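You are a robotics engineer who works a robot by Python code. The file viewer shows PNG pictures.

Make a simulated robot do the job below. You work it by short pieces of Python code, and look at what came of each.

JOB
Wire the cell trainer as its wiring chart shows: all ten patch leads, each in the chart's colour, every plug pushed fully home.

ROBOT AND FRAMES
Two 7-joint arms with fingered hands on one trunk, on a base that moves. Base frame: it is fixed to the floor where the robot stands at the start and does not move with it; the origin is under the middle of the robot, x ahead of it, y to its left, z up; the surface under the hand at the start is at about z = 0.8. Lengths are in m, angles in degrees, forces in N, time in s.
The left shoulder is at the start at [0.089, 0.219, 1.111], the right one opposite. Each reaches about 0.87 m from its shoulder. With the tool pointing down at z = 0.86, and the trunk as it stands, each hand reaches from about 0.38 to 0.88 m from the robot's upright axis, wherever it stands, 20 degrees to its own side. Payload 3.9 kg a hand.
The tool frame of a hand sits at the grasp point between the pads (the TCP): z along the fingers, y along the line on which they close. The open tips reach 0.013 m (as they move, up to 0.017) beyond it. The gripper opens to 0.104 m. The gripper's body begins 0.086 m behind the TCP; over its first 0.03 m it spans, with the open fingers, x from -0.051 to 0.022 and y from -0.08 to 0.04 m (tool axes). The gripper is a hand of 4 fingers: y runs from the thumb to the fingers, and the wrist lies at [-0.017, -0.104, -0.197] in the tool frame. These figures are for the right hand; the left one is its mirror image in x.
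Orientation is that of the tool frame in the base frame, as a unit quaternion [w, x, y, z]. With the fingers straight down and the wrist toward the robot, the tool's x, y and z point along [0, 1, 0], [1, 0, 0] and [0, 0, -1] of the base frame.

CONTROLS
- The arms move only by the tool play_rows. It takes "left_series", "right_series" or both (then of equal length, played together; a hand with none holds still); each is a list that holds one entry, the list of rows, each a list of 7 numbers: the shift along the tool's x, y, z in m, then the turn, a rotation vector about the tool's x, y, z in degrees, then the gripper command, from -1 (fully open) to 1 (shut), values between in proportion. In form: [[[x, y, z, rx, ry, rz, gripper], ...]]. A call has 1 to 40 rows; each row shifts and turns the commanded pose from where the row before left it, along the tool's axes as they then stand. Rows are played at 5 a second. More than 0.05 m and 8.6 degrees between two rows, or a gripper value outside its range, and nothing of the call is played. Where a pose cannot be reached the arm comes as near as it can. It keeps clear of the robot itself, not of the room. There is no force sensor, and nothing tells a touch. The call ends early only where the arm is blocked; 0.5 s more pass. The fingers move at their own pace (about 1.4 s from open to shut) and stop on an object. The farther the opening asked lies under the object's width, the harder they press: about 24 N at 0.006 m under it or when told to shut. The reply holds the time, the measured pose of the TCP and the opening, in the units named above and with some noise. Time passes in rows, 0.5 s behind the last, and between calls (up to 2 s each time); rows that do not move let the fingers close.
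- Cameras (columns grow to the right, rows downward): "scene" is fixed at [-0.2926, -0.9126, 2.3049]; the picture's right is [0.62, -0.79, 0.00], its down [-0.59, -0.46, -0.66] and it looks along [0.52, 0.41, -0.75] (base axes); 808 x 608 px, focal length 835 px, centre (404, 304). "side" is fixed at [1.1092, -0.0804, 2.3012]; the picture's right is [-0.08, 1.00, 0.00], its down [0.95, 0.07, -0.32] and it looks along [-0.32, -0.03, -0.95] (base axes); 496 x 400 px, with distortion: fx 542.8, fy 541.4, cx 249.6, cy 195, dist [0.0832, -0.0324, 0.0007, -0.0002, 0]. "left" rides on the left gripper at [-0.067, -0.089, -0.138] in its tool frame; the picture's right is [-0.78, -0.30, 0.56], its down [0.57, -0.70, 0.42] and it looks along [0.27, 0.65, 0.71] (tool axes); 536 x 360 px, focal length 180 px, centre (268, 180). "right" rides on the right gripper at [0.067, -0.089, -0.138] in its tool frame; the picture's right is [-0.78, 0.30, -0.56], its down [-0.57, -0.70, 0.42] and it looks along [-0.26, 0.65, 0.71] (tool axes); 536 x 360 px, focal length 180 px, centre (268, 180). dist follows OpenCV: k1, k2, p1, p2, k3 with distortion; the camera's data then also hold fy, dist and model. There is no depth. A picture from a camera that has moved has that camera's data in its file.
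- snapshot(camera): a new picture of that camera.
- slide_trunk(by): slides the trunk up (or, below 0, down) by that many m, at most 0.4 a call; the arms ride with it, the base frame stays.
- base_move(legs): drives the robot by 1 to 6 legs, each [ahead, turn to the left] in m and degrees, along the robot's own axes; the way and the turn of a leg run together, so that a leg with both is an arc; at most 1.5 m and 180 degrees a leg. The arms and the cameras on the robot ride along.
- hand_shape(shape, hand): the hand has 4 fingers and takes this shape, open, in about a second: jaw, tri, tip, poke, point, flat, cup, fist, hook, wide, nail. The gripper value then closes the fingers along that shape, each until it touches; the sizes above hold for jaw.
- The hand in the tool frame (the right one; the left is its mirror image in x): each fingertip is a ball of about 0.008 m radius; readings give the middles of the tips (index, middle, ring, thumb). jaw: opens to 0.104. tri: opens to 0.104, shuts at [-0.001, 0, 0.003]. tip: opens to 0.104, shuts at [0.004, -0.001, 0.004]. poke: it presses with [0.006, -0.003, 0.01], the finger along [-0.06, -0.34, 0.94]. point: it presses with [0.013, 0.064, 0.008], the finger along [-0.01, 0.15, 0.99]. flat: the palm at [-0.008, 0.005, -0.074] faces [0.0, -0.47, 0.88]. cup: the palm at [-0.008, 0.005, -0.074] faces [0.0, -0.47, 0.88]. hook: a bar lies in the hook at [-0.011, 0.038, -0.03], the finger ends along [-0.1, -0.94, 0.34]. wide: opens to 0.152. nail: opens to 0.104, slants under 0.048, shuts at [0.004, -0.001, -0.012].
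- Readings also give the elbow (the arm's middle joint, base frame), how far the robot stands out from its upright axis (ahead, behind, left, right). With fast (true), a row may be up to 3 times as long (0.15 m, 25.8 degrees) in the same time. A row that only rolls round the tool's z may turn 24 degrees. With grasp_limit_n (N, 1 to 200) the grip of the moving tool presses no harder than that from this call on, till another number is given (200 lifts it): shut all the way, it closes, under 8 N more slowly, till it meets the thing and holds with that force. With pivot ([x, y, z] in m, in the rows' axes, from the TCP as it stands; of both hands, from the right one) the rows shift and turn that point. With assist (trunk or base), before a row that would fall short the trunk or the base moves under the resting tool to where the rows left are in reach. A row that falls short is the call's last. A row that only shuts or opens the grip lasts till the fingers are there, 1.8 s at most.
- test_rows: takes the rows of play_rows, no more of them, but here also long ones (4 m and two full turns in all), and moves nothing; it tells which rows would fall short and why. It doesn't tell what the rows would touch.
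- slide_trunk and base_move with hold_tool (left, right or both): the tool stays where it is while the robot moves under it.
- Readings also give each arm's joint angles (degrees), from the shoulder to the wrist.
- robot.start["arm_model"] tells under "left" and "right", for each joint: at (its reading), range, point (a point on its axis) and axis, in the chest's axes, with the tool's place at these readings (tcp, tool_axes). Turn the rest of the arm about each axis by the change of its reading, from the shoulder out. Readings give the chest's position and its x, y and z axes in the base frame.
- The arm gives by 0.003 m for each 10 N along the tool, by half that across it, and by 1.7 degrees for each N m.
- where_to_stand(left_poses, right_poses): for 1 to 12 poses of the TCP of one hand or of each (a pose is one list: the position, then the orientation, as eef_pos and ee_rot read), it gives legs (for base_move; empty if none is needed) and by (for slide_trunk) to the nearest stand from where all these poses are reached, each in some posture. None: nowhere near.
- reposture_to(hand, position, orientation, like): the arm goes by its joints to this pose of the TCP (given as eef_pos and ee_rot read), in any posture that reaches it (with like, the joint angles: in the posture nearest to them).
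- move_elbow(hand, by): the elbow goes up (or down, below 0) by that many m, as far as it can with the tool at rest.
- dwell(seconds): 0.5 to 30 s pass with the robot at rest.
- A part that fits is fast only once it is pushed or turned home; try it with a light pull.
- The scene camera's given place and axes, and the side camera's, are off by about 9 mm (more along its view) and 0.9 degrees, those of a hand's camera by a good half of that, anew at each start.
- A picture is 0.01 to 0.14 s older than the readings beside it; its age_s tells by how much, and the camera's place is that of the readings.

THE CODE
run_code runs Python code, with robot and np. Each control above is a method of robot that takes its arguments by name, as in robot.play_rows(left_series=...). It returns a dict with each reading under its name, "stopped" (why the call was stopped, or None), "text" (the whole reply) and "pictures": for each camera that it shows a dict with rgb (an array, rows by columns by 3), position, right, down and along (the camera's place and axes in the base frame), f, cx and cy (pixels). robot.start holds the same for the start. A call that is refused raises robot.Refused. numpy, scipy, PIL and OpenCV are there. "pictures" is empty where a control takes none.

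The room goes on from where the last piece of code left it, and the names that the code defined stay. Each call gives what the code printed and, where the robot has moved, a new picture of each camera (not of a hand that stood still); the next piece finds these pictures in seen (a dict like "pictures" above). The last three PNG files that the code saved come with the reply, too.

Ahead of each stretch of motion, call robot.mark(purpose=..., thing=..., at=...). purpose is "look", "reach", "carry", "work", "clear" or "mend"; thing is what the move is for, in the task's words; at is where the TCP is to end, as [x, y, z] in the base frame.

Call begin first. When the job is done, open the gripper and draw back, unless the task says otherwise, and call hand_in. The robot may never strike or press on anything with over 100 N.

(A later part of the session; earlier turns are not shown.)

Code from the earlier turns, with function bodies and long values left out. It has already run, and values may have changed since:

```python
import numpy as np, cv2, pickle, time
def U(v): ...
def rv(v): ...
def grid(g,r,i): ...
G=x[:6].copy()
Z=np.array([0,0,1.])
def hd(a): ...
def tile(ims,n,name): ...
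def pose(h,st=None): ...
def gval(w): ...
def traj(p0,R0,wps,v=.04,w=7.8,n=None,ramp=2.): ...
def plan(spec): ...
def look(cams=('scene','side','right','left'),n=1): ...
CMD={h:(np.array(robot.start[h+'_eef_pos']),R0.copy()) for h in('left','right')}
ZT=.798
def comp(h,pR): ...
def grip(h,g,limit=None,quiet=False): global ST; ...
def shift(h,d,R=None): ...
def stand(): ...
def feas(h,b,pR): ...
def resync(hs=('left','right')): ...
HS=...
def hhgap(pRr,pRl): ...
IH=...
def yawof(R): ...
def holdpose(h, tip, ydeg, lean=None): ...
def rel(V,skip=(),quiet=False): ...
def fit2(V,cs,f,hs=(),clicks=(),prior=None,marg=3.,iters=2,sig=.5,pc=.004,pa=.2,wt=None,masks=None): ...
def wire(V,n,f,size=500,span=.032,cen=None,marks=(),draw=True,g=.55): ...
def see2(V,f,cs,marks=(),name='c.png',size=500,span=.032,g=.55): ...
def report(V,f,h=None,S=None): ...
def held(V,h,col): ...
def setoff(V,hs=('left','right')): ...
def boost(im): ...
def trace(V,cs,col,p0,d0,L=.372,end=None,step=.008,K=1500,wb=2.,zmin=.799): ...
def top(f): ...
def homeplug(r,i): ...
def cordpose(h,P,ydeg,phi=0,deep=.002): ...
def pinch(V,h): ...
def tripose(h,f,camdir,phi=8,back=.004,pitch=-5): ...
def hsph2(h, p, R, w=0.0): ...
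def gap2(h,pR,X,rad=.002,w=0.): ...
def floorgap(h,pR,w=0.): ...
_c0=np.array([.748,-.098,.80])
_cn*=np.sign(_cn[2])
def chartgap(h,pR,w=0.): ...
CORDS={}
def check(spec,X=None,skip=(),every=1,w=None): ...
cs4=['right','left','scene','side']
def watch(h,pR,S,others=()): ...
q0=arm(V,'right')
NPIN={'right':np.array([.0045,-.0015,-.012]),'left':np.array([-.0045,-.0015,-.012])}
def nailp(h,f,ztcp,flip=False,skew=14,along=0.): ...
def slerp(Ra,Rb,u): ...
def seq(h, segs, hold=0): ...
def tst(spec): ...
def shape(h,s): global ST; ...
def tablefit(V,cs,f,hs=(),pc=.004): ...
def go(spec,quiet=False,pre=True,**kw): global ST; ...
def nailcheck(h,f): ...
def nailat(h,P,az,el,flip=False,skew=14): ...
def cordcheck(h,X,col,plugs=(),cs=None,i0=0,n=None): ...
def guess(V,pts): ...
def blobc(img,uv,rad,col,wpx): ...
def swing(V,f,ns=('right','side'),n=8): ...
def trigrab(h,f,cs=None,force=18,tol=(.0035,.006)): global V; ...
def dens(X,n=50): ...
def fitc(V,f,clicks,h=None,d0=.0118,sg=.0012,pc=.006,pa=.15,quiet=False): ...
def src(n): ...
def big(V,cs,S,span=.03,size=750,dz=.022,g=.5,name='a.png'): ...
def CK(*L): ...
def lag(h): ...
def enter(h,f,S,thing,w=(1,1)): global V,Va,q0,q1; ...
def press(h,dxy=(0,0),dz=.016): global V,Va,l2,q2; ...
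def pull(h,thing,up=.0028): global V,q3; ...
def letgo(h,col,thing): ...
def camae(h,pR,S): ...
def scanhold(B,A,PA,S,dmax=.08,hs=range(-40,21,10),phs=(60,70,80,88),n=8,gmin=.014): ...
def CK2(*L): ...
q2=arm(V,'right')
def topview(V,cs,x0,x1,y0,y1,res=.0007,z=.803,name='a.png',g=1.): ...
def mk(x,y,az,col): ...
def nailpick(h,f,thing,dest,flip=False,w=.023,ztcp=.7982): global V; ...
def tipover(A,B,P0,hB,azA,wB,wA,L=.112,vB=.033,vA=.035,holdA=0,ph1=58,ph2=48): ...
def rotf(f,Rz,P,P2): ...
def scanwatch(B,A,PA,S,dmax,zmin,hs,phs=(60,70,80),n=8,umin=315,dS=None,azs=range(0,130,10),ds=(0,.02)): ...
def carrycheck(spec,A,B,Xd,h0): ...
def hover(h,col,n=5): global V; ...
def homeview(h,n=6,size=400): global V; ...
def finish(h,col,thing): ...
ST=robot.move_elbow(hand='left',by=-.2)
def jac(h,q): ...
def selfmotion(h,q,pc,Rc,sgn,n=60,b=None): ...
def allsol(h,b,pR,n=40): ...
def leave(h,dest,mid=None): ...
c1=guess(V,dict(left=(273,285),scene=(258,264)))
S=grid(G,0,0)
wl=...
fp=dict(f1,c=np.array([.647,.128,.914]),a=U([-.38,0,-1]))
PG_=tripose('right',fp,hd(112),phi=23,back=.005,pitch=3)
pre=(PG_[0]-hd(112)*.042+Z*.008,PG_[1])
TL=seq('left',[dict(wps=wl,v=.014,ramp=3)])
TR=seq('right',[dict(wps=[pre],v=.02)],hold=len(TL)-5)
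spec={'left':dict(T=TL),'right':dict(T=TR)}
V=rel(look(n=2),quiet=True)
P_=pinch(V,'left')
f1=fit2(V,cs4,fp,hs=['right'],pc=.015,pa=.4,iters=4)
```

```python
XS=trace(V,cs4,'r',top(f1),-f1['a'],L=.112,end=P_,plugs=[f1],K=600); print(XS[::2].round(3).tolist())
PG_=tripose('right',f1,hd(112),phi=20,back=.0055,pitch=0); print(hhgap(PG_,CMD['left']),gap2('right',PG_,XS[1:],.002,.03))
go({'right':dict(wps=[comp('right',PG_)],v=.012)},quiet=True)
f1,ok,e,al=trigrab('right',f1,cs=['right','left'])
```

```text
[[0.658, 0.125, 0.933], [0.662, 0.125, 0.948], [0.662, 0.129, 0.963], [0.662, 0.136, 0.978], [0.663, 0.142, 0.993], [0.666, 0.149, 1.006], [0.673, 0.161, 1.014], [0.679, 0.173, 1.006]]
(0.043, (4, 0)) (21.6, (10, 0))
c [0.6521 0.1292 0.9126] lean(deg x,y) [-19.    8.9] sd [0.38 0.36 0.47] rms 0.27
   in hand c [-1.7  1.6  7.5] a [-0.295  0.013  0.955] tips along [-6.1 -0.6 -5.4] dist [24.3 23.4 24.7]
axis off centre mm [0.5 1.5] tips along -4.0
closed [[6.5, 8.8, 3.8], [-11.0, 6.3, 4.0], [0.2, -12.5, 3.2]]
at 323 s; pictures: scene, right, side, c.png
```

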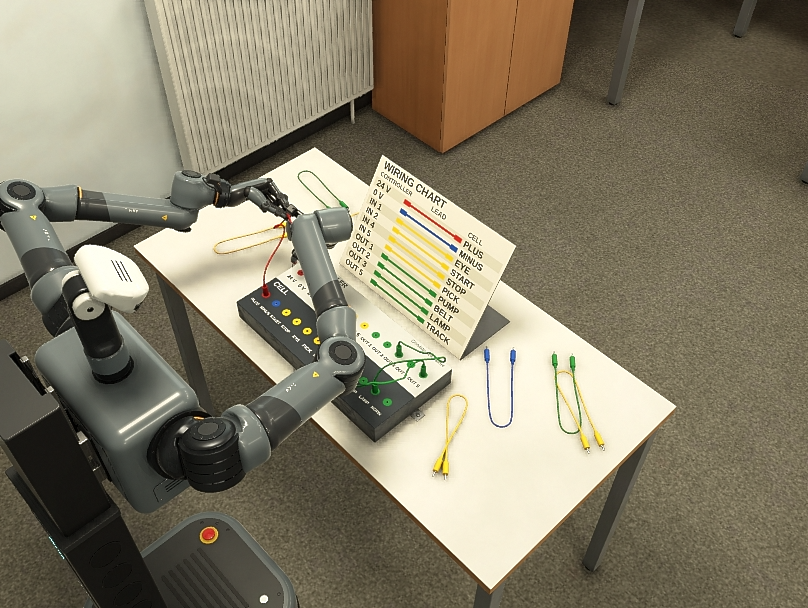

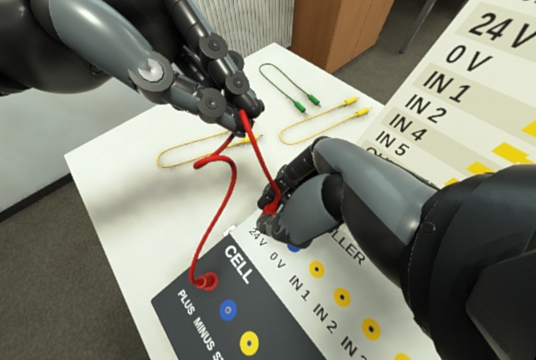

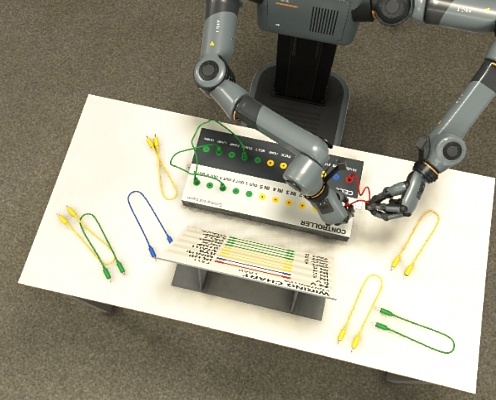

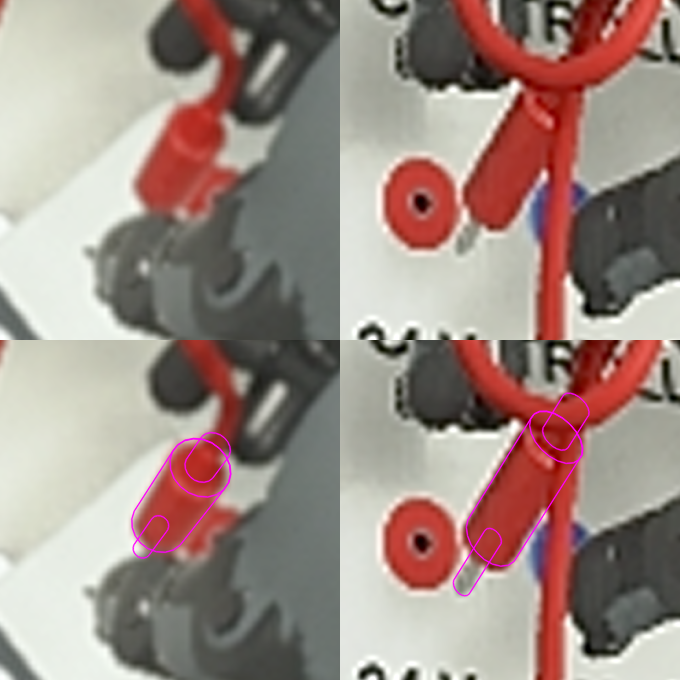

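```python
IH['right']=(np.array([-.0018,.0008,.0076]),U([-.2,-.11,.97])); PRt=holdpose('right',S+[0,0,.006],25); print(camae('right',PRt,S))
def laywatch(A,B,PRt,Pl,hl,phl,Hw,vB=.016):
    Lay=cordpose(B,np.array(Pl),hl,phl,deep=.004); pr,Rr=CMD[A]
    TB=traj(*CMD[B],[Lay],vB,ramp=2); n=len(TB); TB+=[TB[-1]]*2
    back=(Lay[0]-Lay[1][:,2]*.028+Z*.004,Lay[1]); TB+=traj(*Lay,[back+(.014,),Hw],.02,ramp=2)
    TA=traj(pr,Rr,[(PRt[0]+[0,0,.01],slerp(Rr,PRt[1],.85)),comp(A,PRt)+(.008,)],.012,n=n+1)
    return {B:dict(T=TB,gs=[1.]*n+[gval(.022)]),A:dict(T=TA)}
for P,hl,ph in(([.70,.245,.945],-15,72),([.69,.25,.945],-10,72),([.685,.245,.94],-20,70)):
    Hw=cordpose('left',np.array(P),hl,ph,deep=.004); print(watch('left',Hw,S+[0,0,.004],[('right',PRt)]),chartgap('left',Hw,.022),floorgap('left',Hw,.022),feas('left',stand(),Hw))
Hw=cordpose('left',np.array([.69,.25,.945]),-14,71,deep=.004)
spec=laywatch('right','left',PRt,[.645,.197,.93],0,62,Hw); check(spec,every=2)
pp=plan(spec); print([round(float(np.linalg.norm(a[0]+[0,0,.014]-b[0]))*1e3) for a,b in zip(pp['right'][0],pp['left'][0])])
```

```text
(np.float64(-174.62301896565162), np.float64(57.674969326136655))
az 96 el 38 d 0.31 depth 0.28 px [298. 264.] own 0.015 other (0.014, 9) 172.8 114.5 [ 23.8684  40.3714  19.0497  80.1337  99.7615 -80.3206  18.52  ]
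az 101 el 38 d 0.32 depth 0.28 px [299. 264.] own 0.016 other (0.015, 9) 183.0 114.5 [ 18.3699  38.2139  22.0559  88.3879  96.208  -76.742   23.1324]
az 97 el 38 d 0.32 depth 0.29 px [295. 246.] own 0.01 other (0.015, 9) 178.6 110.1 [ 24.2374  42.2979  17.5714  78.7214 102.6748 -84.1185  15.1965]
 0 hh   42 | l [0.675 0.173 1.002] floor 132.1 chart 184 plugs 141.1 laid (364.4, (0, 48)) | r [0.653 0.126 0.919] floor 47.3 chart 117 plugs 79.7 laid (212.3, (45, 47))
 2 hh   35 | l [0.664 0.182 0.976] floor 107.9 chart 183 plugs 117.6 laid (362.0, (0, 48)) | r [0.658 0.126 0.913] floor 43.9 chart 117 plugs 77.5 laid (207.5, (45, 46))
 4 hh   33 | l [0.651 0.192 0.946] floor 82.3 chart 183 plugs 94.6 laid (362.3, (0, 48)) | r [0.66  0.126 0.905] floor 37.6 chart 119 plugs 71.8 laid (196.7, (45, 46))
 6 hh   36 | l [0.645 0.197 0.931] floor 71.0 chart 183 plugs 85.6 laid (363.6, (0, 48)) | r [0.658 0.126 0.894] floor 28.1 chart 118 plugs 64.3 laid (186.9, (45, 46))
 8 hh   36 | l [0.645 0.197 0.931] floor 72.3 chart 176 plugs 80.3 laid (359.7, (0, 48)) | r [0.658 0.126 0.892] floor 26.4 chart 118 plugs 62.9 laid (185.3, (45, 46))
10 hh   52 | l [0.644 0.211 0.944] floor 90.8 chart 190 plugs 95.3 laid (374.0, (0, 48)) | r [0.658 0.126 0.892] floor 26.4 chart 118 plugs 62.9 laid (185.3, (45, 46))
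12 hh   72 | l [0.661 0.237 0.948] floor 110.0 chart 194 plugs 125.7 laid (406.9, (0, 48)) | r [0.658 0.126 0.892] floor 26.4 chart 118 plugs 62.9 laid (185.3, (45, 46))
14 hh   84 | l [0.69  0.25  0.946] floor 115.2 chart 182 plugs 153.4 laid (430.2, (0, 48)) | r [0.658 0.126 0.892] floor 26.4 chart 118 plugs 62.9 laid (185.3, (45, 46))
15 rows: every row is in reach
[86, 80, 74, 71, 71, 74, 76, 76, 76, 81, 94, 108, 119, 130, 134]
at 325 s; pictures: scene, side
```

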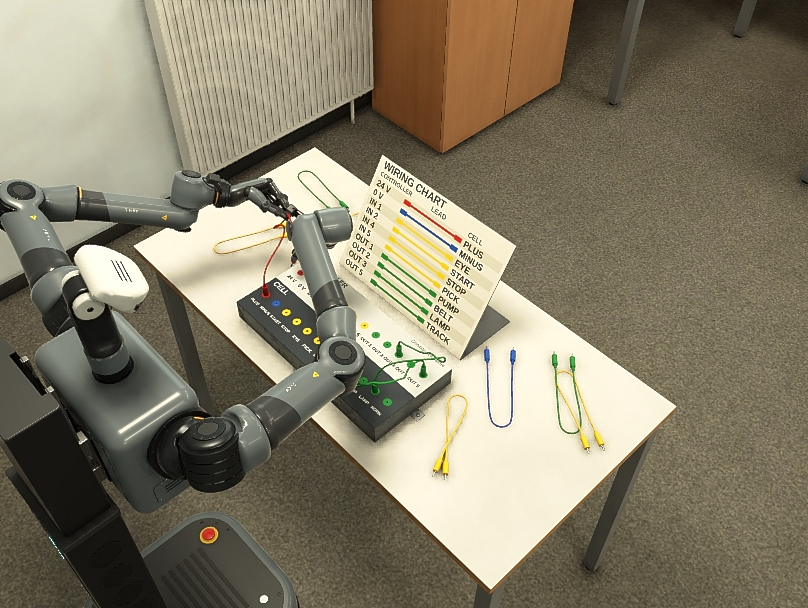

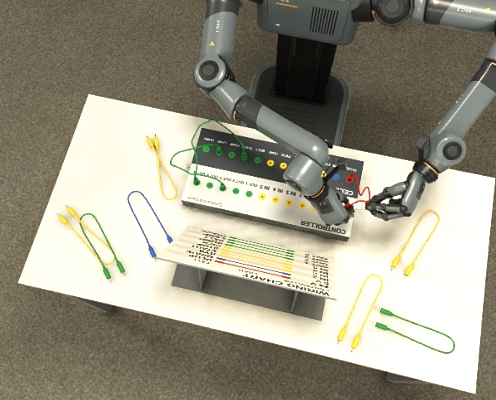

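```python
def laywatch(A,B,PRt,Pl,hl,phl,Hw,vB=.016):
    Lay=cordpose(B,np.array(Pl),hl,phl,deep=.004); pr,Rr=CMD[A]
    TB=traj(*CMD[B],[Lay],vB,ramp=2); n=len(TB); TB+=[TB[-1]]*3
    back=(Lay[0]-Lay[1][:,2]*.028+Z*.004,Lay[1]); TB+=traj(*Lay,[back+(.014,),Hw],.02,ramp=2)
    TA=traj(pr,Rr,[(PRt[0]+[0,0,.01],slerp(Rr,PRt[1],.85)),comp(A,PRt)+(.008,)],.012,n=n+1)
    return {B:dict(T=TB,gs=[1.]*n+[gval(.022)]),A:dict(T=TA)}
spec=laywatch('right','left',PRt,[.645,.197,.93],0,62,Hw)
robot.mark(purpose='carry',thing='red plug over 24 V',at=[float(x) for x in PRt[0]])
go(spec); print(ST['chest position']); hover('right','r')
```

```text
16 rows, clock 329.0
  left [0.6875 0.2518 0.9479] err [-2.4  2.1  2. ] w 0.0223 q [41, 85, -66, 75, 8, 54, 145]
  right [0.6585 0.1279 0.8935] err [0.6 2.2 1.2] w 0.0034 q [78, 20, -72, 85, 51, -52, 59]
[0.0383, 0.0021, 1.0941]
left n 3 dt [-0.04  0.48 -0.95] dr [ 0.01 -0.    0.01] sd [0.51 1.26 0.92] max px 0.04
right n 4 dt [ 1.03 -1.3  -0.21] dr [-0.   -0.    0.04] sd [0.2  0.21 0.24] max px 0.14
 right true [0.6582 0.1266 0.8933] minus cmd mm [0.24 0.88 1.04] deg [-0.09  0.07 -0.04] tips [[8.2, 8.5, 3.7], [-11.1, 6.8, 2.5], [-0.2, -10.6, 2.4]]
at 329 s; pictures: scene, right, left, side, a.png, b.png
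```

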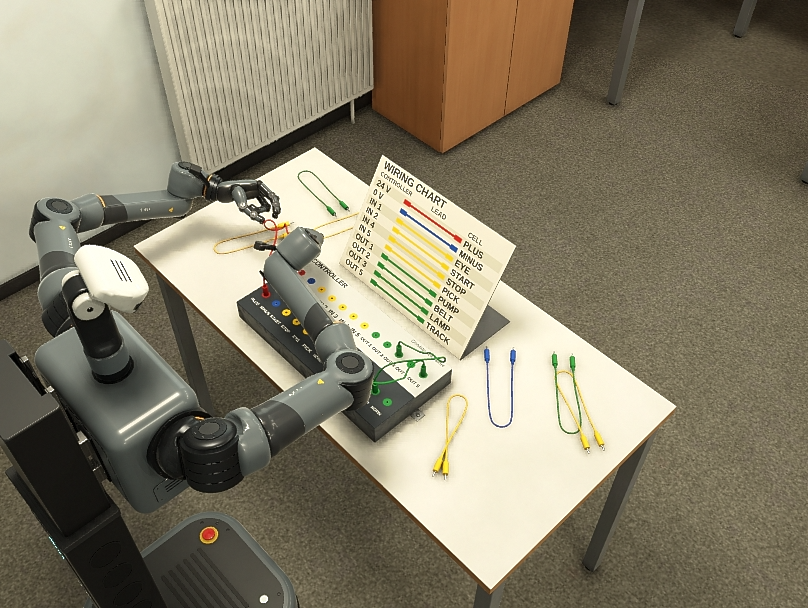

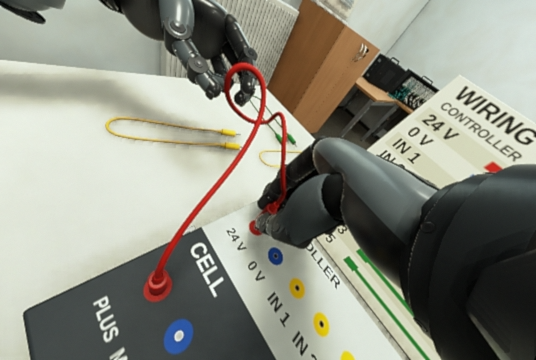

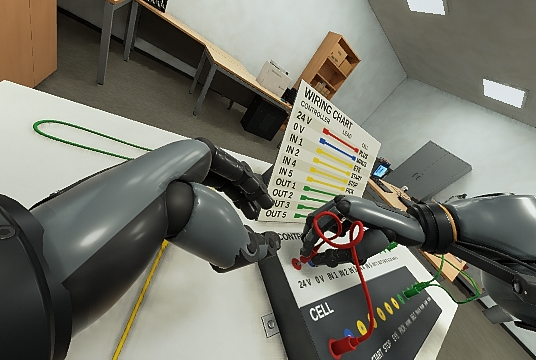

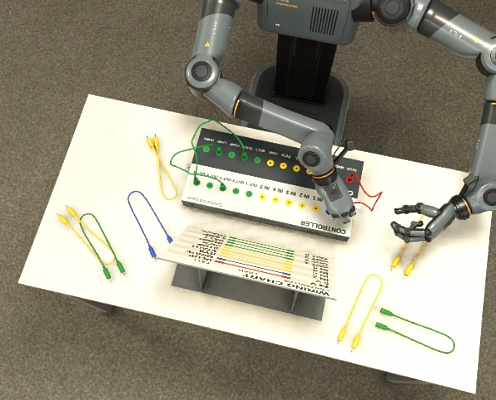

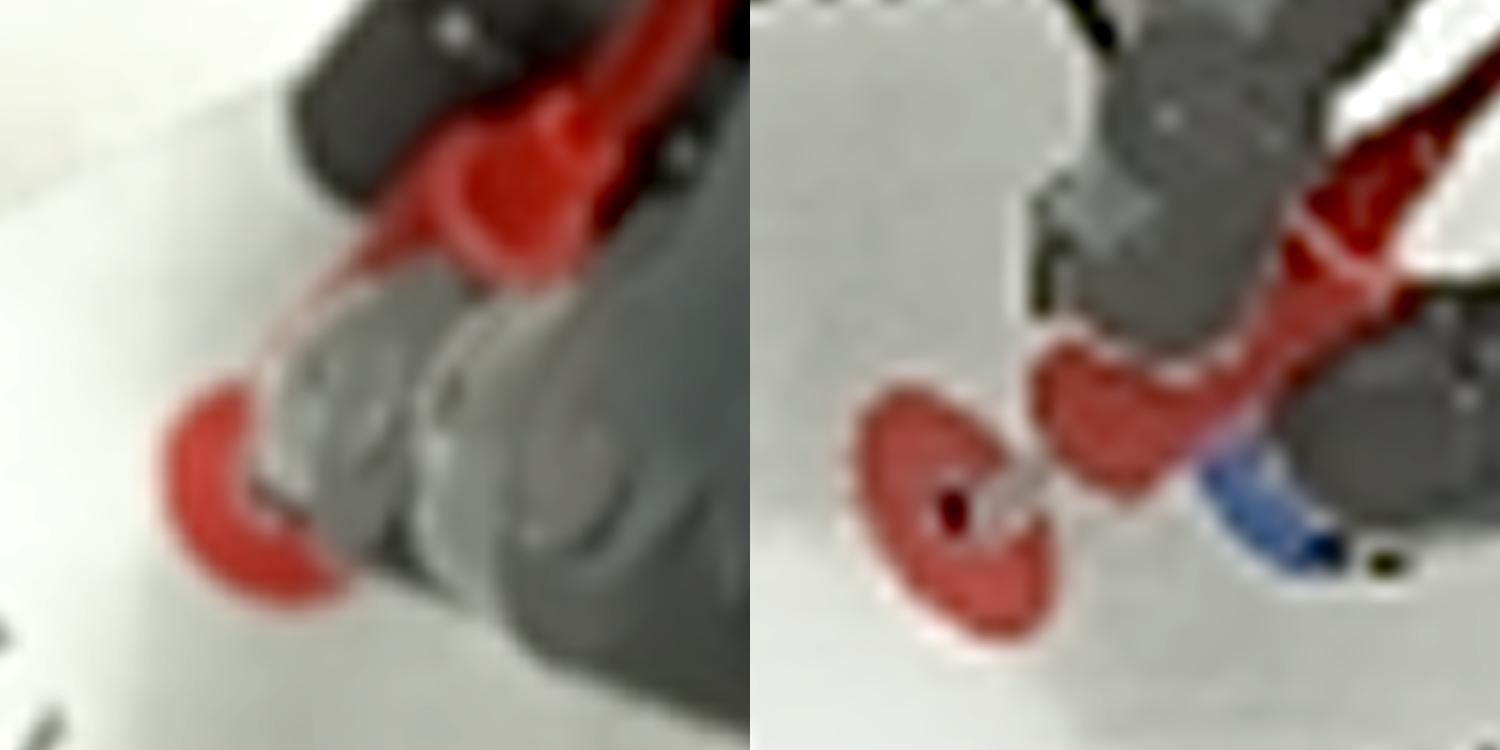

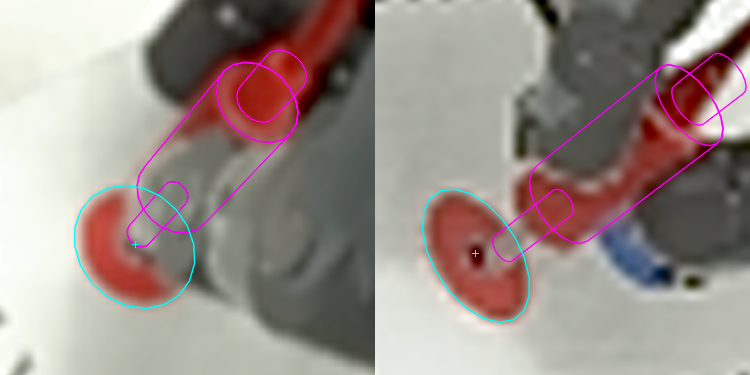

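```python
cl=CK(('right','rear',510,198,.45),('right','top',568,125,.9),('right','edge',385,203,.5),('right','edge',288,315,.6),('left','tip',992,518,.7),('left','fring',1034,395,.5),('left','fring',1062,452,.5),('left','fring',1112,492,.5),('left','edge',1170,472,.5),('left','ring',1312,233,.5),('left','ring',1365,278,.5))
f=fitc(V,held(V,'right','r'),cl,'right',pc=.004,pa=.1); report(V,f,'right',S)
see2(V,f,['right','left'],marks=[S],span=.027,size=350,name='b.png')
def aim(h,f,thing,maxlean=3.5):
    # upright the plug about its tip if needed, then enter
    global V
    ln=np.degrees(np.linalg.norm(f['a'][:2]))
    assert f['rms']<.9 and ln<maxlean and np.linalg.norm((f['tip']-S)[:2])<.0035,(f['rms'],ln)
    lg=enter(h,f,S,thing); print(np.round(np.array(ST[h+'_fingertips'])[[0,1,3]]*1e3,1).tolist())
    o='left' if h=='right' else 'right'; tile([boost(wire(V,n_,held(V,h,f['col']),400,.022,cen=S+[0,0,.012],g=.6,draw=d,marks=[S] if d else [])) for d in(False,True) for n_ in (h,o)],4,'a.png'); return lg
lg=aim('right',f,'red plug into 24 V')
```

```text
residuals [('r', 'rear', [-0.2, 0.0]), ('r', 'top', [-0.2, 0.7]), ('r', 'edge', [0.0]), ('r', 'edge', [0.0]), ('l', 'tip', [-0.2, -0.0]), ('l', 'fring', [0.2]), ('l', 'fring', [0.2]), ('l', 'fring', [0.1]), ('l', 'edge', [-0.3]), ('l', 'ring', [0.1]), ('l', 'ring', [0.2])]
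c [0.6604 0.1278 0.8839] lean(deg x,y) [-2.7  0.3] sd [0.72 0.8  0.51] rms 0.44
   tip-socket mm [-2.19  1.45  3.72]
   in hand c [-1.8  1.6  9.5] a [-0.175 -0.146  0.974] tips along [-8.4 -5.9 -5.4] dist [10.5 11.3 13.1]
moved [ 2.4 -1.9 -6.6] lag [ 0.2 -0.4  1.2]
[[6.7, 8.3, 4.0], [-11.1, 6.8, 2.5], [-0.2, -10.6, 2.4]]
at 330 s; pictures: scene, right, side, b.png, a.png
```

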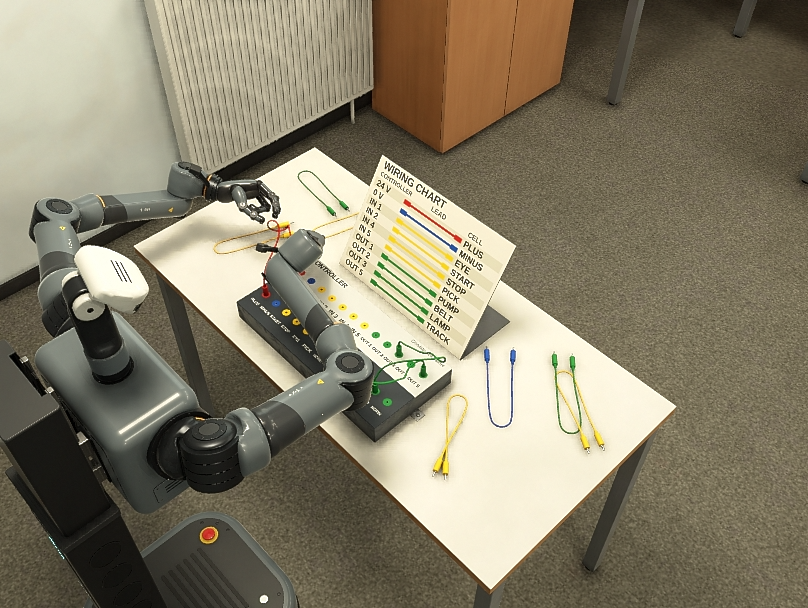

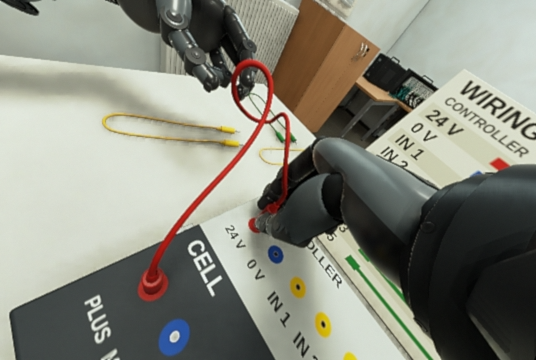

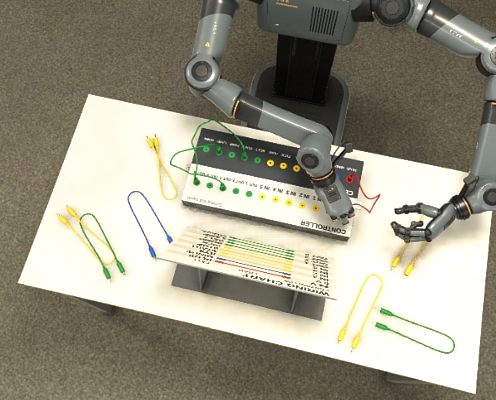

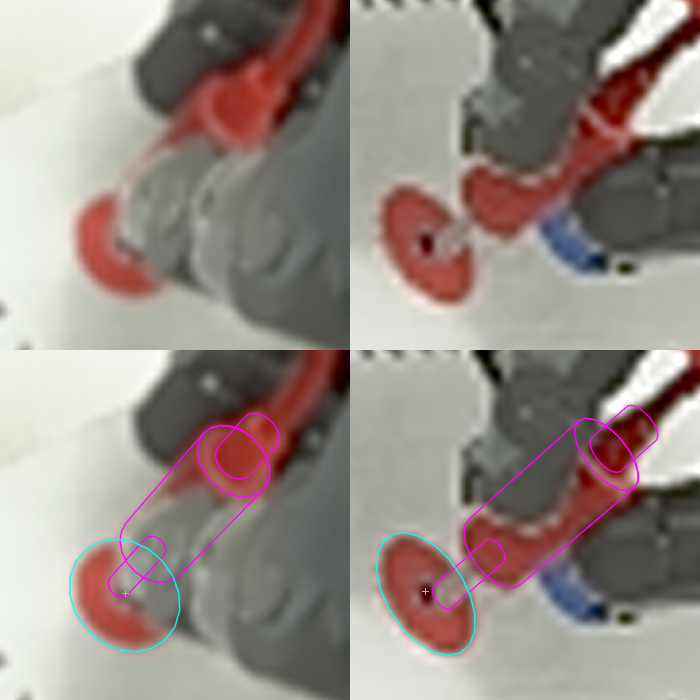

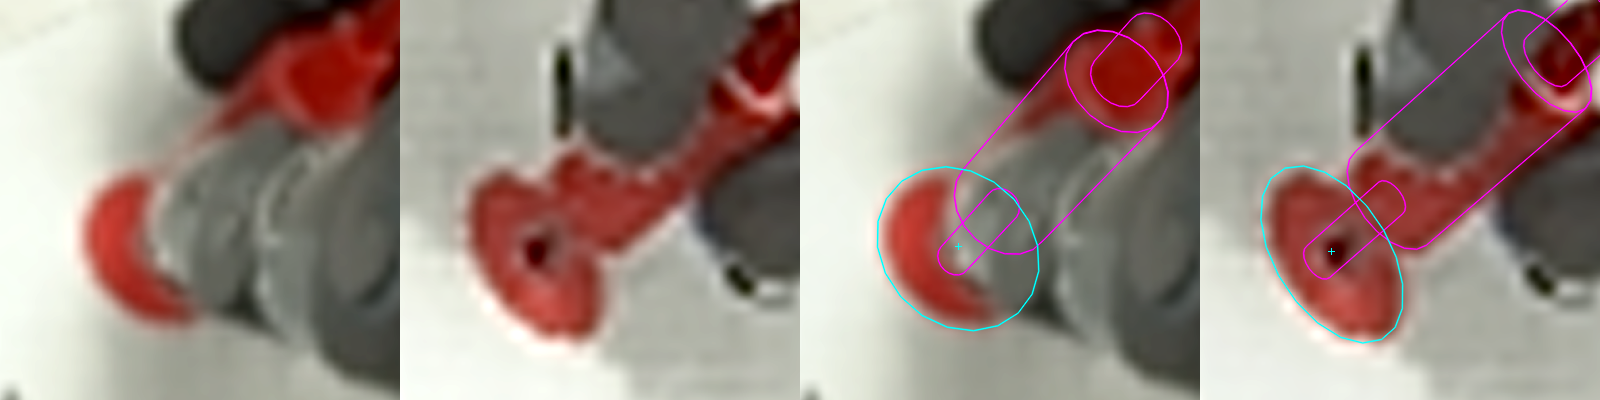

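```python
def seatit(h,f,col,thing,dz=.018):
    press(h,f['a'][:2]*.028,dz); ex=S[2]+.0136+(q0[2]-f['c'][2]); print('stop - expected mm',round((q2[2]-ex)*1e3,1))
    if -.004<q2[2]-ex<.0016: return finish(h,col,thing)
    print('NOT at the expected depth'); homeview(h); return False
seatit('right',f,'r','red plug in 24 V')
```

```text
pressed: moved [ -1.3   0.3 -10.5] tcp z 0.8763 true-cmd [0.5 0.5 9.7] tips [[7.0, 8.6, 5.6], [-11.1, 6.8, 2.5], [-0.2, -10.6, 2.4]]
stop - expected mm 0.2
pull: rose [ 0.1 -0.2  1.2] true-cmd-off [ 0.3 -0.5 -1.6]
at 335 s; pictures: scene, right, side, a.png
```

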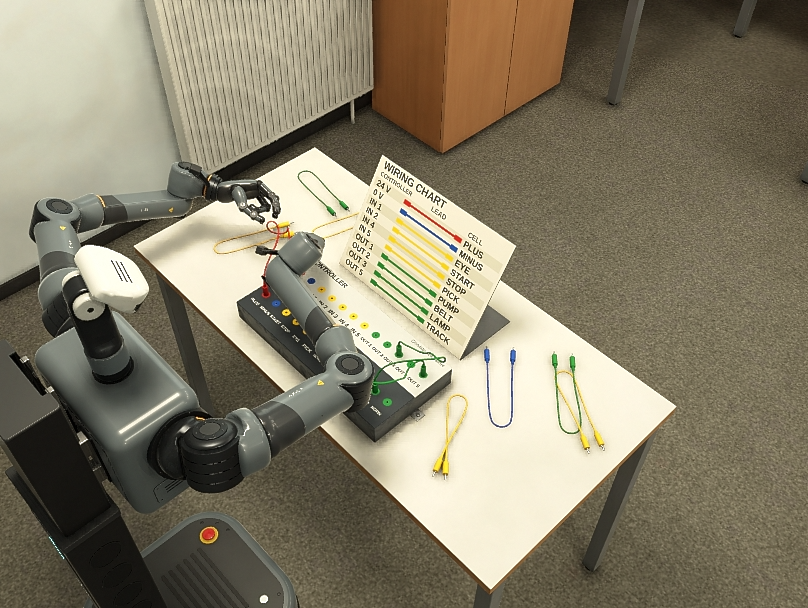

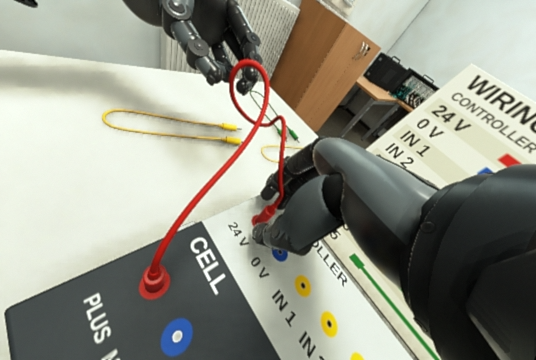

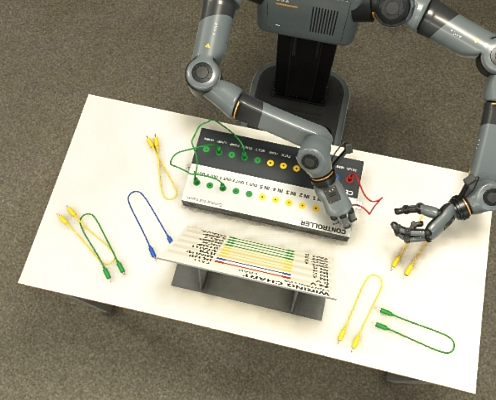

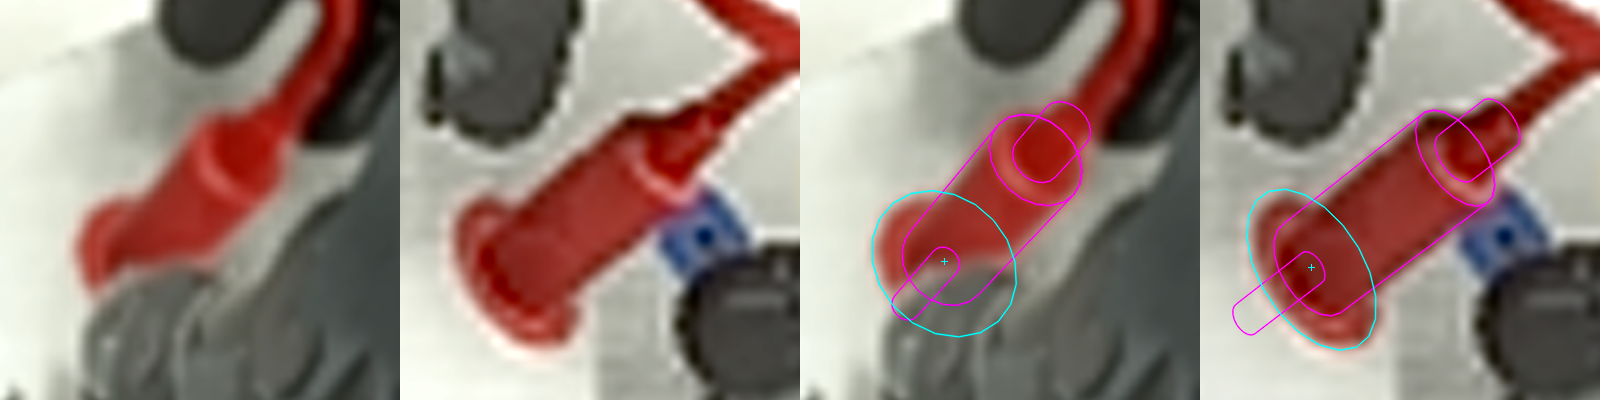

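```python
V=rel(look(n=4),quiet=True)
CORDS['0-0']=trace(V,cs4,'r',top(homeplug(1,0)),Z,L=.36,end=top(homeplug(0,0)),K=1500,zmin=.86); print(CORDS['0-0'][::5].round(3).tolist())
B1=tablefit(V,['scene'],mk(.768,-.35,32,'b')); B2=tablefit(V,['scene','side'],mk(.80,-.395,32,'b')); print(B1['c'],B1['az'],B2['c'],B2['az'])
e1=U(np.array([.06,.412,0])); e2=np.cross(_cn,e1); e2*=np.sign(e2[2]); print('chart corners',[(_c0+e1*u+e2*v).round(3).tolist() for u in(-.21,.21) for v in(0,.3)])
for f_,nm in((B1,'B1'),(B2,'B2')):
    for fl in(False,True):
        for da in(-15,0,15,25):
            P=nailp('right',dict(f_,az=f_['az']+da),.7982,fl); print(nm,fl,da,round(yawof(P[1])),chartgap('right',P,.023),floorgap('right',P,.023),feas('right',stand(),P))
```

```text
[[0.558, 0.142, 0.888], [0.572, 0.148, 0.924], [0.606, 0.158, 0.942], [0.641, 0.17, 0.957], [0.657, 0.193, 0.982], [0.647, 0.203, 0.957], [0.675, 0.186, 0.938], [0.669, 0.161, 0.953], [0.657, 0.138, 0.924], [0.663, 0.124, 0.888]]
[ 0.7636 -0.3462  0.8042] 36.8591374150979 [ 0.7974 -0.3949  0.8046] 30.280116670961508
chart corners [[0.718, -0.306, 0.8], [0.865, -0.327, 1.061], [0.778, 0.11, 0.8], [0.925, 0.088, 1.061]]
B1 False -15 -82 -18.0 -11.3 [ 80.8222  14.1324 -96.6662  20.2963  71.2112 -78.3475 103.1784]
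B1 False 0 -67 -15.0 -11.3 [ 71.2325  28.769  -72.7535  46.9889  44.6752 -80.1787  97.5361]
B1 False 15 -52 -9.4 -11.3 [ 68.6599  36.4426 -72.7838  58.1503  43.9333 -72.9576  88.3369]
B1 False 25 -42 -2.9 -11.3 [ 67.4551  40.2901 -72.7479  62.6843  44.58   -67.1298  80.7677]
B1 True -15 98 -14.0 -11.3 None
B1 True 0 113 -16.0 -11.3 None
B1 True 15 128 -16.0 -11.3 None
B1 True 25 138 -16.0 -11.3 None
B2 False -15 -89 -18.0 -11.3 None
B2 False 0 -74 -18.0 -11.3 None
B2 False 15 -59 -18.0 -11.3 None
B2 False 25 -49 -1.8 -11.3 [ 73.1569  26.8169 -74.5266  31.3398  51.2431 -60.2808  71.8644]
B2 True -15 91 22.3 -11.3 None
B2 True 0 106 22.2 -11.3 None
B2 True 15 121 18.4 -11.3 None
B2 True 25 131 17.2 -11.3 None
at 335 s; pictures: none, as the robot has not moved
```

```python
def naill(h,f,ztcp,lean=0,da=0,flip=False):
    p,R=nailp(h,dict(f,az=f['az']+da),ztcp,flip,along=0.); piv=p+R@(NPIN[h]+[0,0,.0015]); Q=rv(np.cross(hd(f['az']+da),Z)*lean)
    return piv+Q@(p-piv),Q@R
def nailgap(h,pR,w=.023):
    a,r=hsph2(h,*pR,w); keep=np.ones(len(a),bool); keep[[0,1,9,10,18,19,20,21,22]]=False
    return round(float((a[keep,2]-r[keep]-ZT).min())*1e3,1)
for f_,nm in((B1,'B1'),(B2,'B2')):
    for ln in(15,25,35):
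        print(nm,ln,[(da,chartgap('right',naill('right',f_,.7982,ln,da),.023),feas('right',stand(),naill('right',f_,.7982,ln,da)) is not None) for da in(0,10,20)],nailgap('right',naill('right',f_,.7982,ln,0)))
print(HS[17:])
```

```text
B1 15 [(0, -10.3, True), (10, -5.2, True), (20, 0.4, True)] 2.3
B1 25 [(0, -7.3, True), (10, -2.1, True), (20, 3.9, True)] -0.2
B1 35 [(0, -4.7, True), (10, -0.0, True), (20, 4.9, True)] -8.6
B2 15 [(0, -10.3, True), (10, 2.9, True), (20, 15.6, True)] 2.3
B2 25 [(0, 11.5, True), (10, 23.1, True), (20, 34.6, True)] -0.2
B2 35 [(0, 35.3, True), (10, 40.4, True), (20, 44.8, True)] -8.6
[[-0.034  0.02  -0.078  0.016]
 [-0.034 -0.005 -0.092  0.016]
 [-0.034 -0.03  -0.108  0.016]
 [-0.012  0.02  -0.078  0.016]
 [-0.012 -0.005 -0.092  0.016]
 [-0.012 -0.03  -0.108  0.016]
 [ 0.008  0.02  -0.078  0.016]
 [ 0.008 -0.005 -0.092  0.016]
 [ 0.008 -0.03  -0.108  0.016]
 [-0.017 -0.052 -0.127  0.035]
 [-0.017 -0.075 -0.157  0.042]
 [-0.017 -0.104 -0.197  0.06 ]
 [ 0.07  -0.095 -0.145  0.018]
 [ 0.035 -0.08  -0.145  0.008]]
at 335 s; pictures: none, as the robot has not moved
```

```python
PN=naill('right',B2,.7982,23,12); print(chartgap('right',PN,.023),feas('right',stand(),PN),yawof(PN[1]))
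b=stand()
for P in([.66,-.44,1.02],[.63,-.43,1.02],[.60,-.44,1.02]):
    for hl in(-15,-30):
        H=cordpose('left',np.array(P),hl,80,deep=.004); print(P,hl,feas('left',b,H),gap2('left',H,CORDS['9-10'],.002,.022),feas('right',b,nailat('right',[P[0]+.01,P[1],1.155],hl+100,92)))
Wr=(PN[0]+[-.05,-.045,.11],PN[1])
spec={'right':dict(wps=leave('right',Wr,mid=(np.array([.64,-.25,1.04]),slerp(CMD['right'][1],PN[1],.55))),v=.04,w=8)}
pl_,Rl=CMD['left']; Wl=cordpose('left',np.array([.62,-.02,1.07]),-18,70)
spec['left']=dict(T=seq('left',[dict(wps=[(pl_+[0,.005,.09],Rl),cordpose('left',np.array([.66,.16,1.08]),-16,70),Wl],v=.032,ramp=3)],hold=5))
check(spec,every=2)
```

```text
21.0 [ 61.8935  38.7138 -61.0597  53.0138  42.8011 -56.6413  96.8013] -60.6458519734754
[0.66, -0.44, 1.02] -15 [ 80.0278  -2.4122 -70.4111  41.4886  24.8098  -1.2409 134.4765] (48.2, (43, 23)) [ 53.7139  63.662  -11.8482  58.1004 130.4263 -72.0892  42.7569]
[0.66, -0.44, 1.02] -30 None (73.7, (6, 23)) [ 38.2922  47.4287  15.6543  83.4591  93.0595 -66.8629  65.0623]
[0.63, -0.43, 1.02] -15 [ 72.412    1.7163 -63.909   56.4567  16.5968 -10.1563 133.0524] (36.1, (43, 21)) [ 42.9967  50.1208  15.3837  73.2423 107.0479 -80.4255  54.6661]
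[0.63, -0.43, 1.02] -30 [ 88.0124   0.6399 -91.953   36.0351  30.0017  22.1103 150.0119] (53.4, (6, 23)) [ 32.1227  46.8842  19.288   92.4845  92.5216 -67.2663  69.176 ]
[0.6, -0.44, 1.02] -15 [ 68.95     0.0682 -61.4379  61.2273  11.0696 -14.9704 133.6351] (19.7, (36, 22)) [ 37.6658  51.036   19.8876  78.5787 108.5195 -81.9683  56.6238]
[0.6, -0.44, 1.02] -30 [ 85.7651   4.0454 -86.0052  47.9805  29.1937  13.3572 144.2846] (34.5, (43, 22)) [ 27.7476  46.8689  24.1698  96.7083  93.8016 -69.8164  70.0658]
 0 hh   90 | r [0.66  0.122 0.881] floor 14.9 chart 110 plugs 5.4 laid (10.7, (9, 141)) | l [0.69  0.25  0.946] floor 115.2 chart 182 plugs 123.9 laid (44.0, (0, 121))
 2 hh   99 | r [0.667 0.107 0.899] floor 32.8 chart 112 plugs 12.0 laid (11.0, (9, 140)) | l [0.69  0.25  0.946] floor 115.2 chart 182 plugs 123.9 laid (44.0, (0, 121))
 4 hh  117 | r [0.673 0.097 0.925] floor 59.2 chart 119 plugs 35.2 laid (27.1, (0, 138)) | l [0.69  0.25  0.946] floor 115.2 chart 182 plugs 123.9 laid (44.0, (0, 121))
 6 hh  142 | r [0.675 0.082 0.952] floor 85.6 chart 129 plugs 62.0 laid (47.7, (0, 137)) | l [0.69  0.253 0.974] floor 140.8 chart 195 plugs 138.8 laid (41.9, (0, 119))
 8 hh  203 | r [0.669 0.029 0.979] floor 112.6 chart 142 plugs 116.9 laid (106.2, (0, 137)) | l [0.69  0.255 1.034] floor 190.2 chart 220 plugs 177.8 laid (66.1, (0, 118))
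10 hh  231 | r [ 0.658 -0.055  1.006] floor 139.6 chart 155 plugs 173.4 laid (169.3, (31, 94)) | l [0.674 0.207 1.072] floor 206.7 chart 218 plugs 180.9 laid (77.7, (18, 116))
12 hh  246 | r [ 0.647 -0.149  1.028] floor 161.3 chart 164 plugs 141.8 laid (131.2, (18, 92)) | l [0.654 0.136 1.082] floor 197.3 chart 206 plugs 165.9 laid (72.0, (29, 116))
14 hh  257 | r [ 0.64  -0.233  1.04 ] floor 172.2 chart 166 plugs 138.1 laid (107.3, (29, 71)) | l [0.638 0.069 1.08 ] floor 195.0 chart 206 plugs 159.5 laid (83.3, (35, 116))
16 hh  239 | r [ 0.648 -0.298  1.031] floor 162.6 chart 147 plugs 132.5 laid (79.6, (29, 73)) | l [0.625 0.006 1.075] floor 189.8 chart 206 plugs 168.6 laid (100.8, (44, 117))
18 hh  248 | r [ 0.678 -0.358  0.995] floor 132.7 chart 114 plugs 123.6 laid (61.0, (2, 74)) | l [ 0.62  -0.019  1.072] floor 186.5 chart 205 plugs 171.7 laid (99.2, (45, 117))
20 hh  292 | r [ 0.723 -0.414  0.94 ] floor 109.7 chart 102 plugs 141.0 laid (85.6, (43, 73)) | l [ 0.62  -0.019  1.072] floor 186.5 chart 205 plugs 171.7 laid (99.2, (45, 117))
22 hh  313 | r [ 0.747 -0.44   0.907] floor 91.8 chart 99 plugs 163.4 laid (78.0, (45, 73)) | l [ 0.62  -0.019  1.072] floor 186.5 chart 205 plugs 171.7 laid (99.2, (45, 117))
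23 rows: every row is in reach
at 335 s; pictures: scene, side
```

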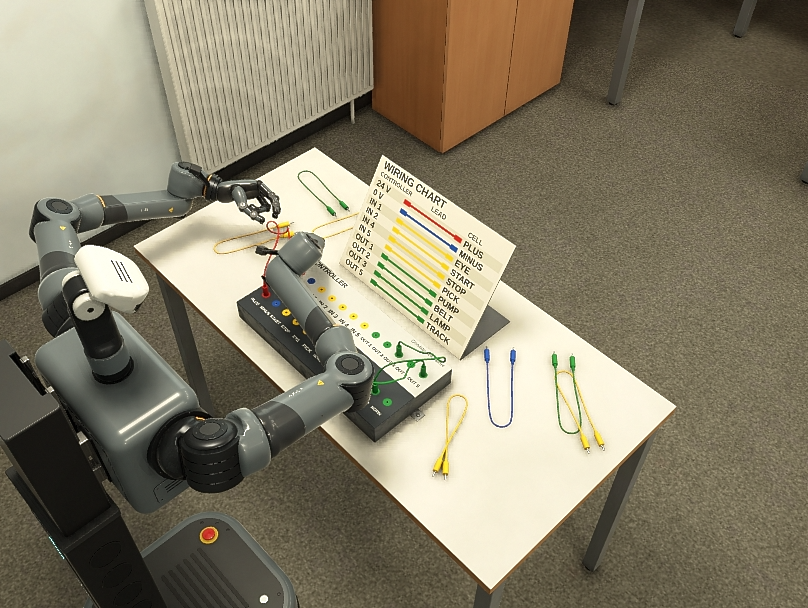

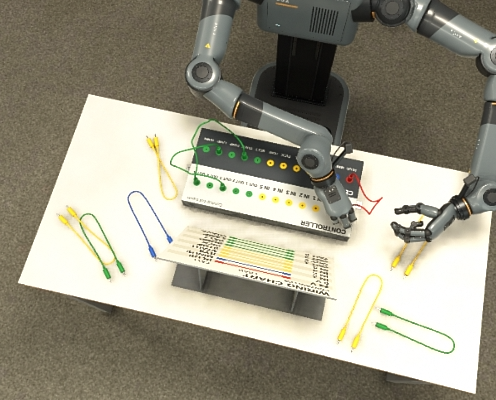

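```python
Wl=cordpose('left',np.array([.63,-.05,1.06]),-18,78)
spec['left']=dict(T=seq('left',[dict(wps=[(pl_+[.005,.0,.085],Rl),cordpose('left',np.array([.68,.14,1.07]),-16,78),Wl],v=.032,ramp=3)],hold=6))
tst(spec)
robot.mark(purpose='reach',thing='blue patch lead, first plug',at=[float(x) for x in PN[0]])
go(spec); shape('right','nail')
V=rel(look(n=2),quiet=True); setoff(V); print(ST['chest position'])
fA=tablefit(V,['right'],B2,hs=['right']); print(fA['c'],fA['az'],fA['rms']); see2(V,fA,['right','scene'],span=.04,g=.8,size=300)
```

```text
23 rows, hands apart 0.09 : every row is in reach
23 rows, clock 339.9
  right [ 0.7487 -0.441   0.9097] err [ 1.3 -0.7  2.5] w 0.027 q [60, 56, -53, 75, 48, -68, 94]
  left [ 0.6314 -0.0475  1.0634] err [0.9 0.8 2. ] w 0.0223 q [60, 76, -69, 109, 11, 13, 154]
right no sockets
[0.0371, 0.002, 1.102]
[ 0.7962 -0.3948  0.805 ] 30.374136079642163 0.12175893928636218
at 341 s; pictures: scene, right, left, side, c.png
```

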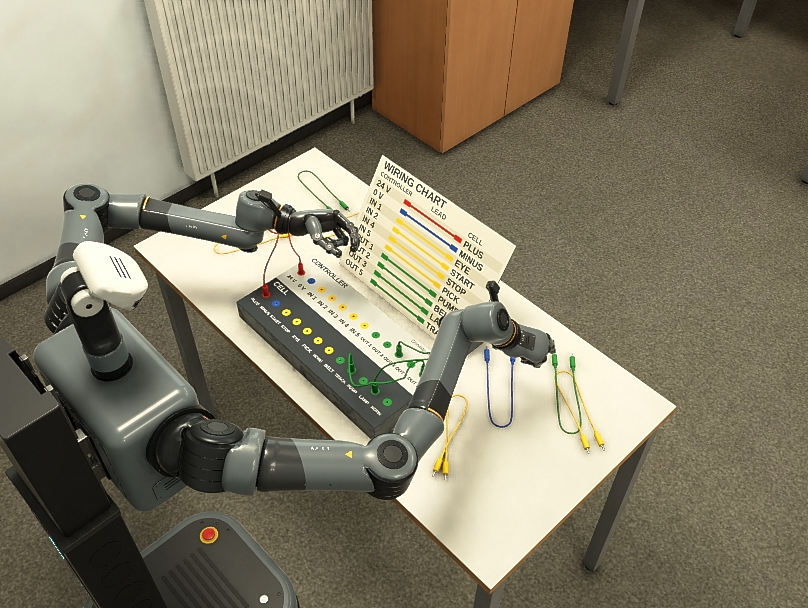

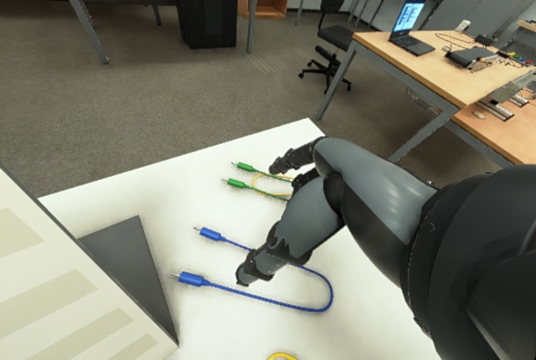

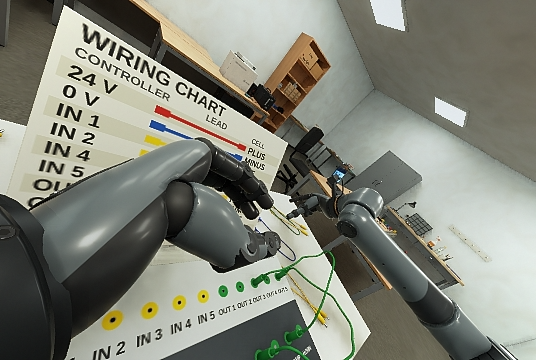

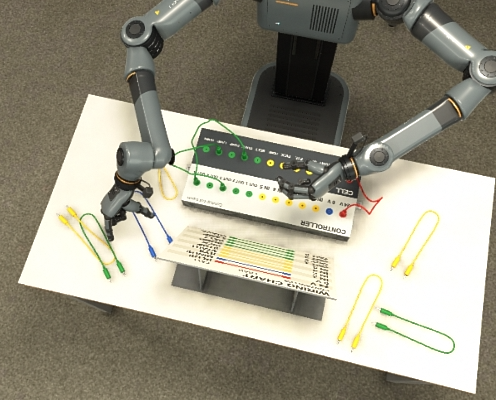

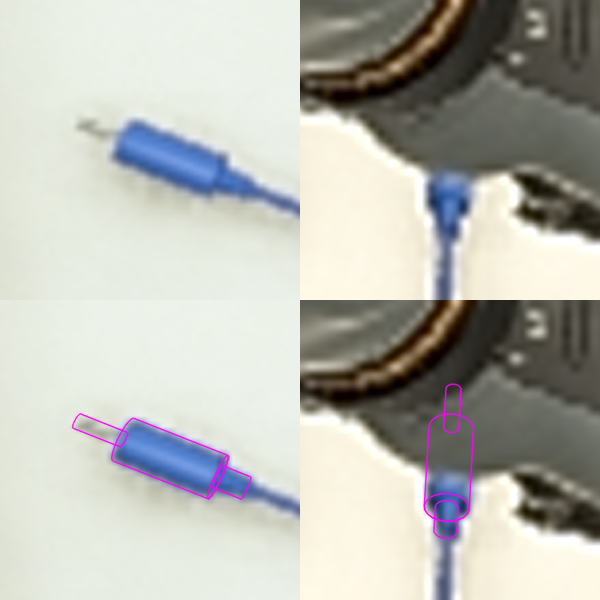

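```python
def naildown(h,f,lean=0,da=0,flip=False,w=.023,ztcp=.7985):
    PN=naill(h,f,ztcp,lean,da,flip)
    spec={h:dict(wps=[comp(h,(PN[0]+[0,0,.03],PN[1])),comp(h,PN)+(.008,)],v=.022,g=gval(w),gr=(0,1e-3))}
    print('chart',min(chartgap(h,q,w) for q in plan(spec)[h][0])); go(spec,quiet=True)
    f,d=nailcheck(h,f); print('lag',lag(h).round(1),np.round(np.array(ST[h+'_fingertips'])[[0,3]]*1e3,1).tolist()); return f,d
def nailclose(h,f,d,thing,dest):
    global V
    if not(abs(d[0])<4.5 and abs(d[1])<3.8 and d[2]>-3.5): print('NOT closed'); return False
    grip(h,1,5,quiet=True); t=np.array(ST[h+'_fingertips'])[[0,3]]; print('closed',ST[h+'_width'],np.round(t*1e3,1).tolist())
    R=pose(h)[1]; ax=U(t[0]-t[1]); a=R.T@f['a']; IH[h]=(t.mean(0),U(a-(a@ax)*ax))
    robot.mark(purpose='carry',thing=thing,at=[float(x) for x in dest])
    go({h:dict(wps=[shift(h,[0,0,.024])],v=.008,ramp=1)},quiet=True)
    V=rel(look(n=1),quiet=True); t=np.array(ST[h+'_fingertips'])[[0,3]]; print('span mm',np.linalg.norm(t[0]-t[1]).round(4)*1e3)
    tile([wire(V,h,held(V,h,f['col']),350,.04,draw=d_,g=.8) for d_ in(False,True)],2,'a.png'); return np.linalg.norm(t[0]-t[1])>.019
fA,d=naildown('right',fA,23,12)
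ok=nailclose('right',fA,d,'blue patch lead (0 V to MINUS)',[.65,-.44,1.16])
```

```text
chart 20.8
right no sockets
plug - tips: along, across, z [ 1.2  1.1 -1.2] tcp z 0.7963
lag [-0.1 -0.9  0.8] [[8.9, 16.9, -12.1], [1.1, -20.7, -14.2]]
closed 0.0083 [[8.2, 8.2, -12.3], [0.8, -14.7, -13.4]]
right no sockets
span mm 23.8
at 349 s; pictures: scene, right, side, a.png
```

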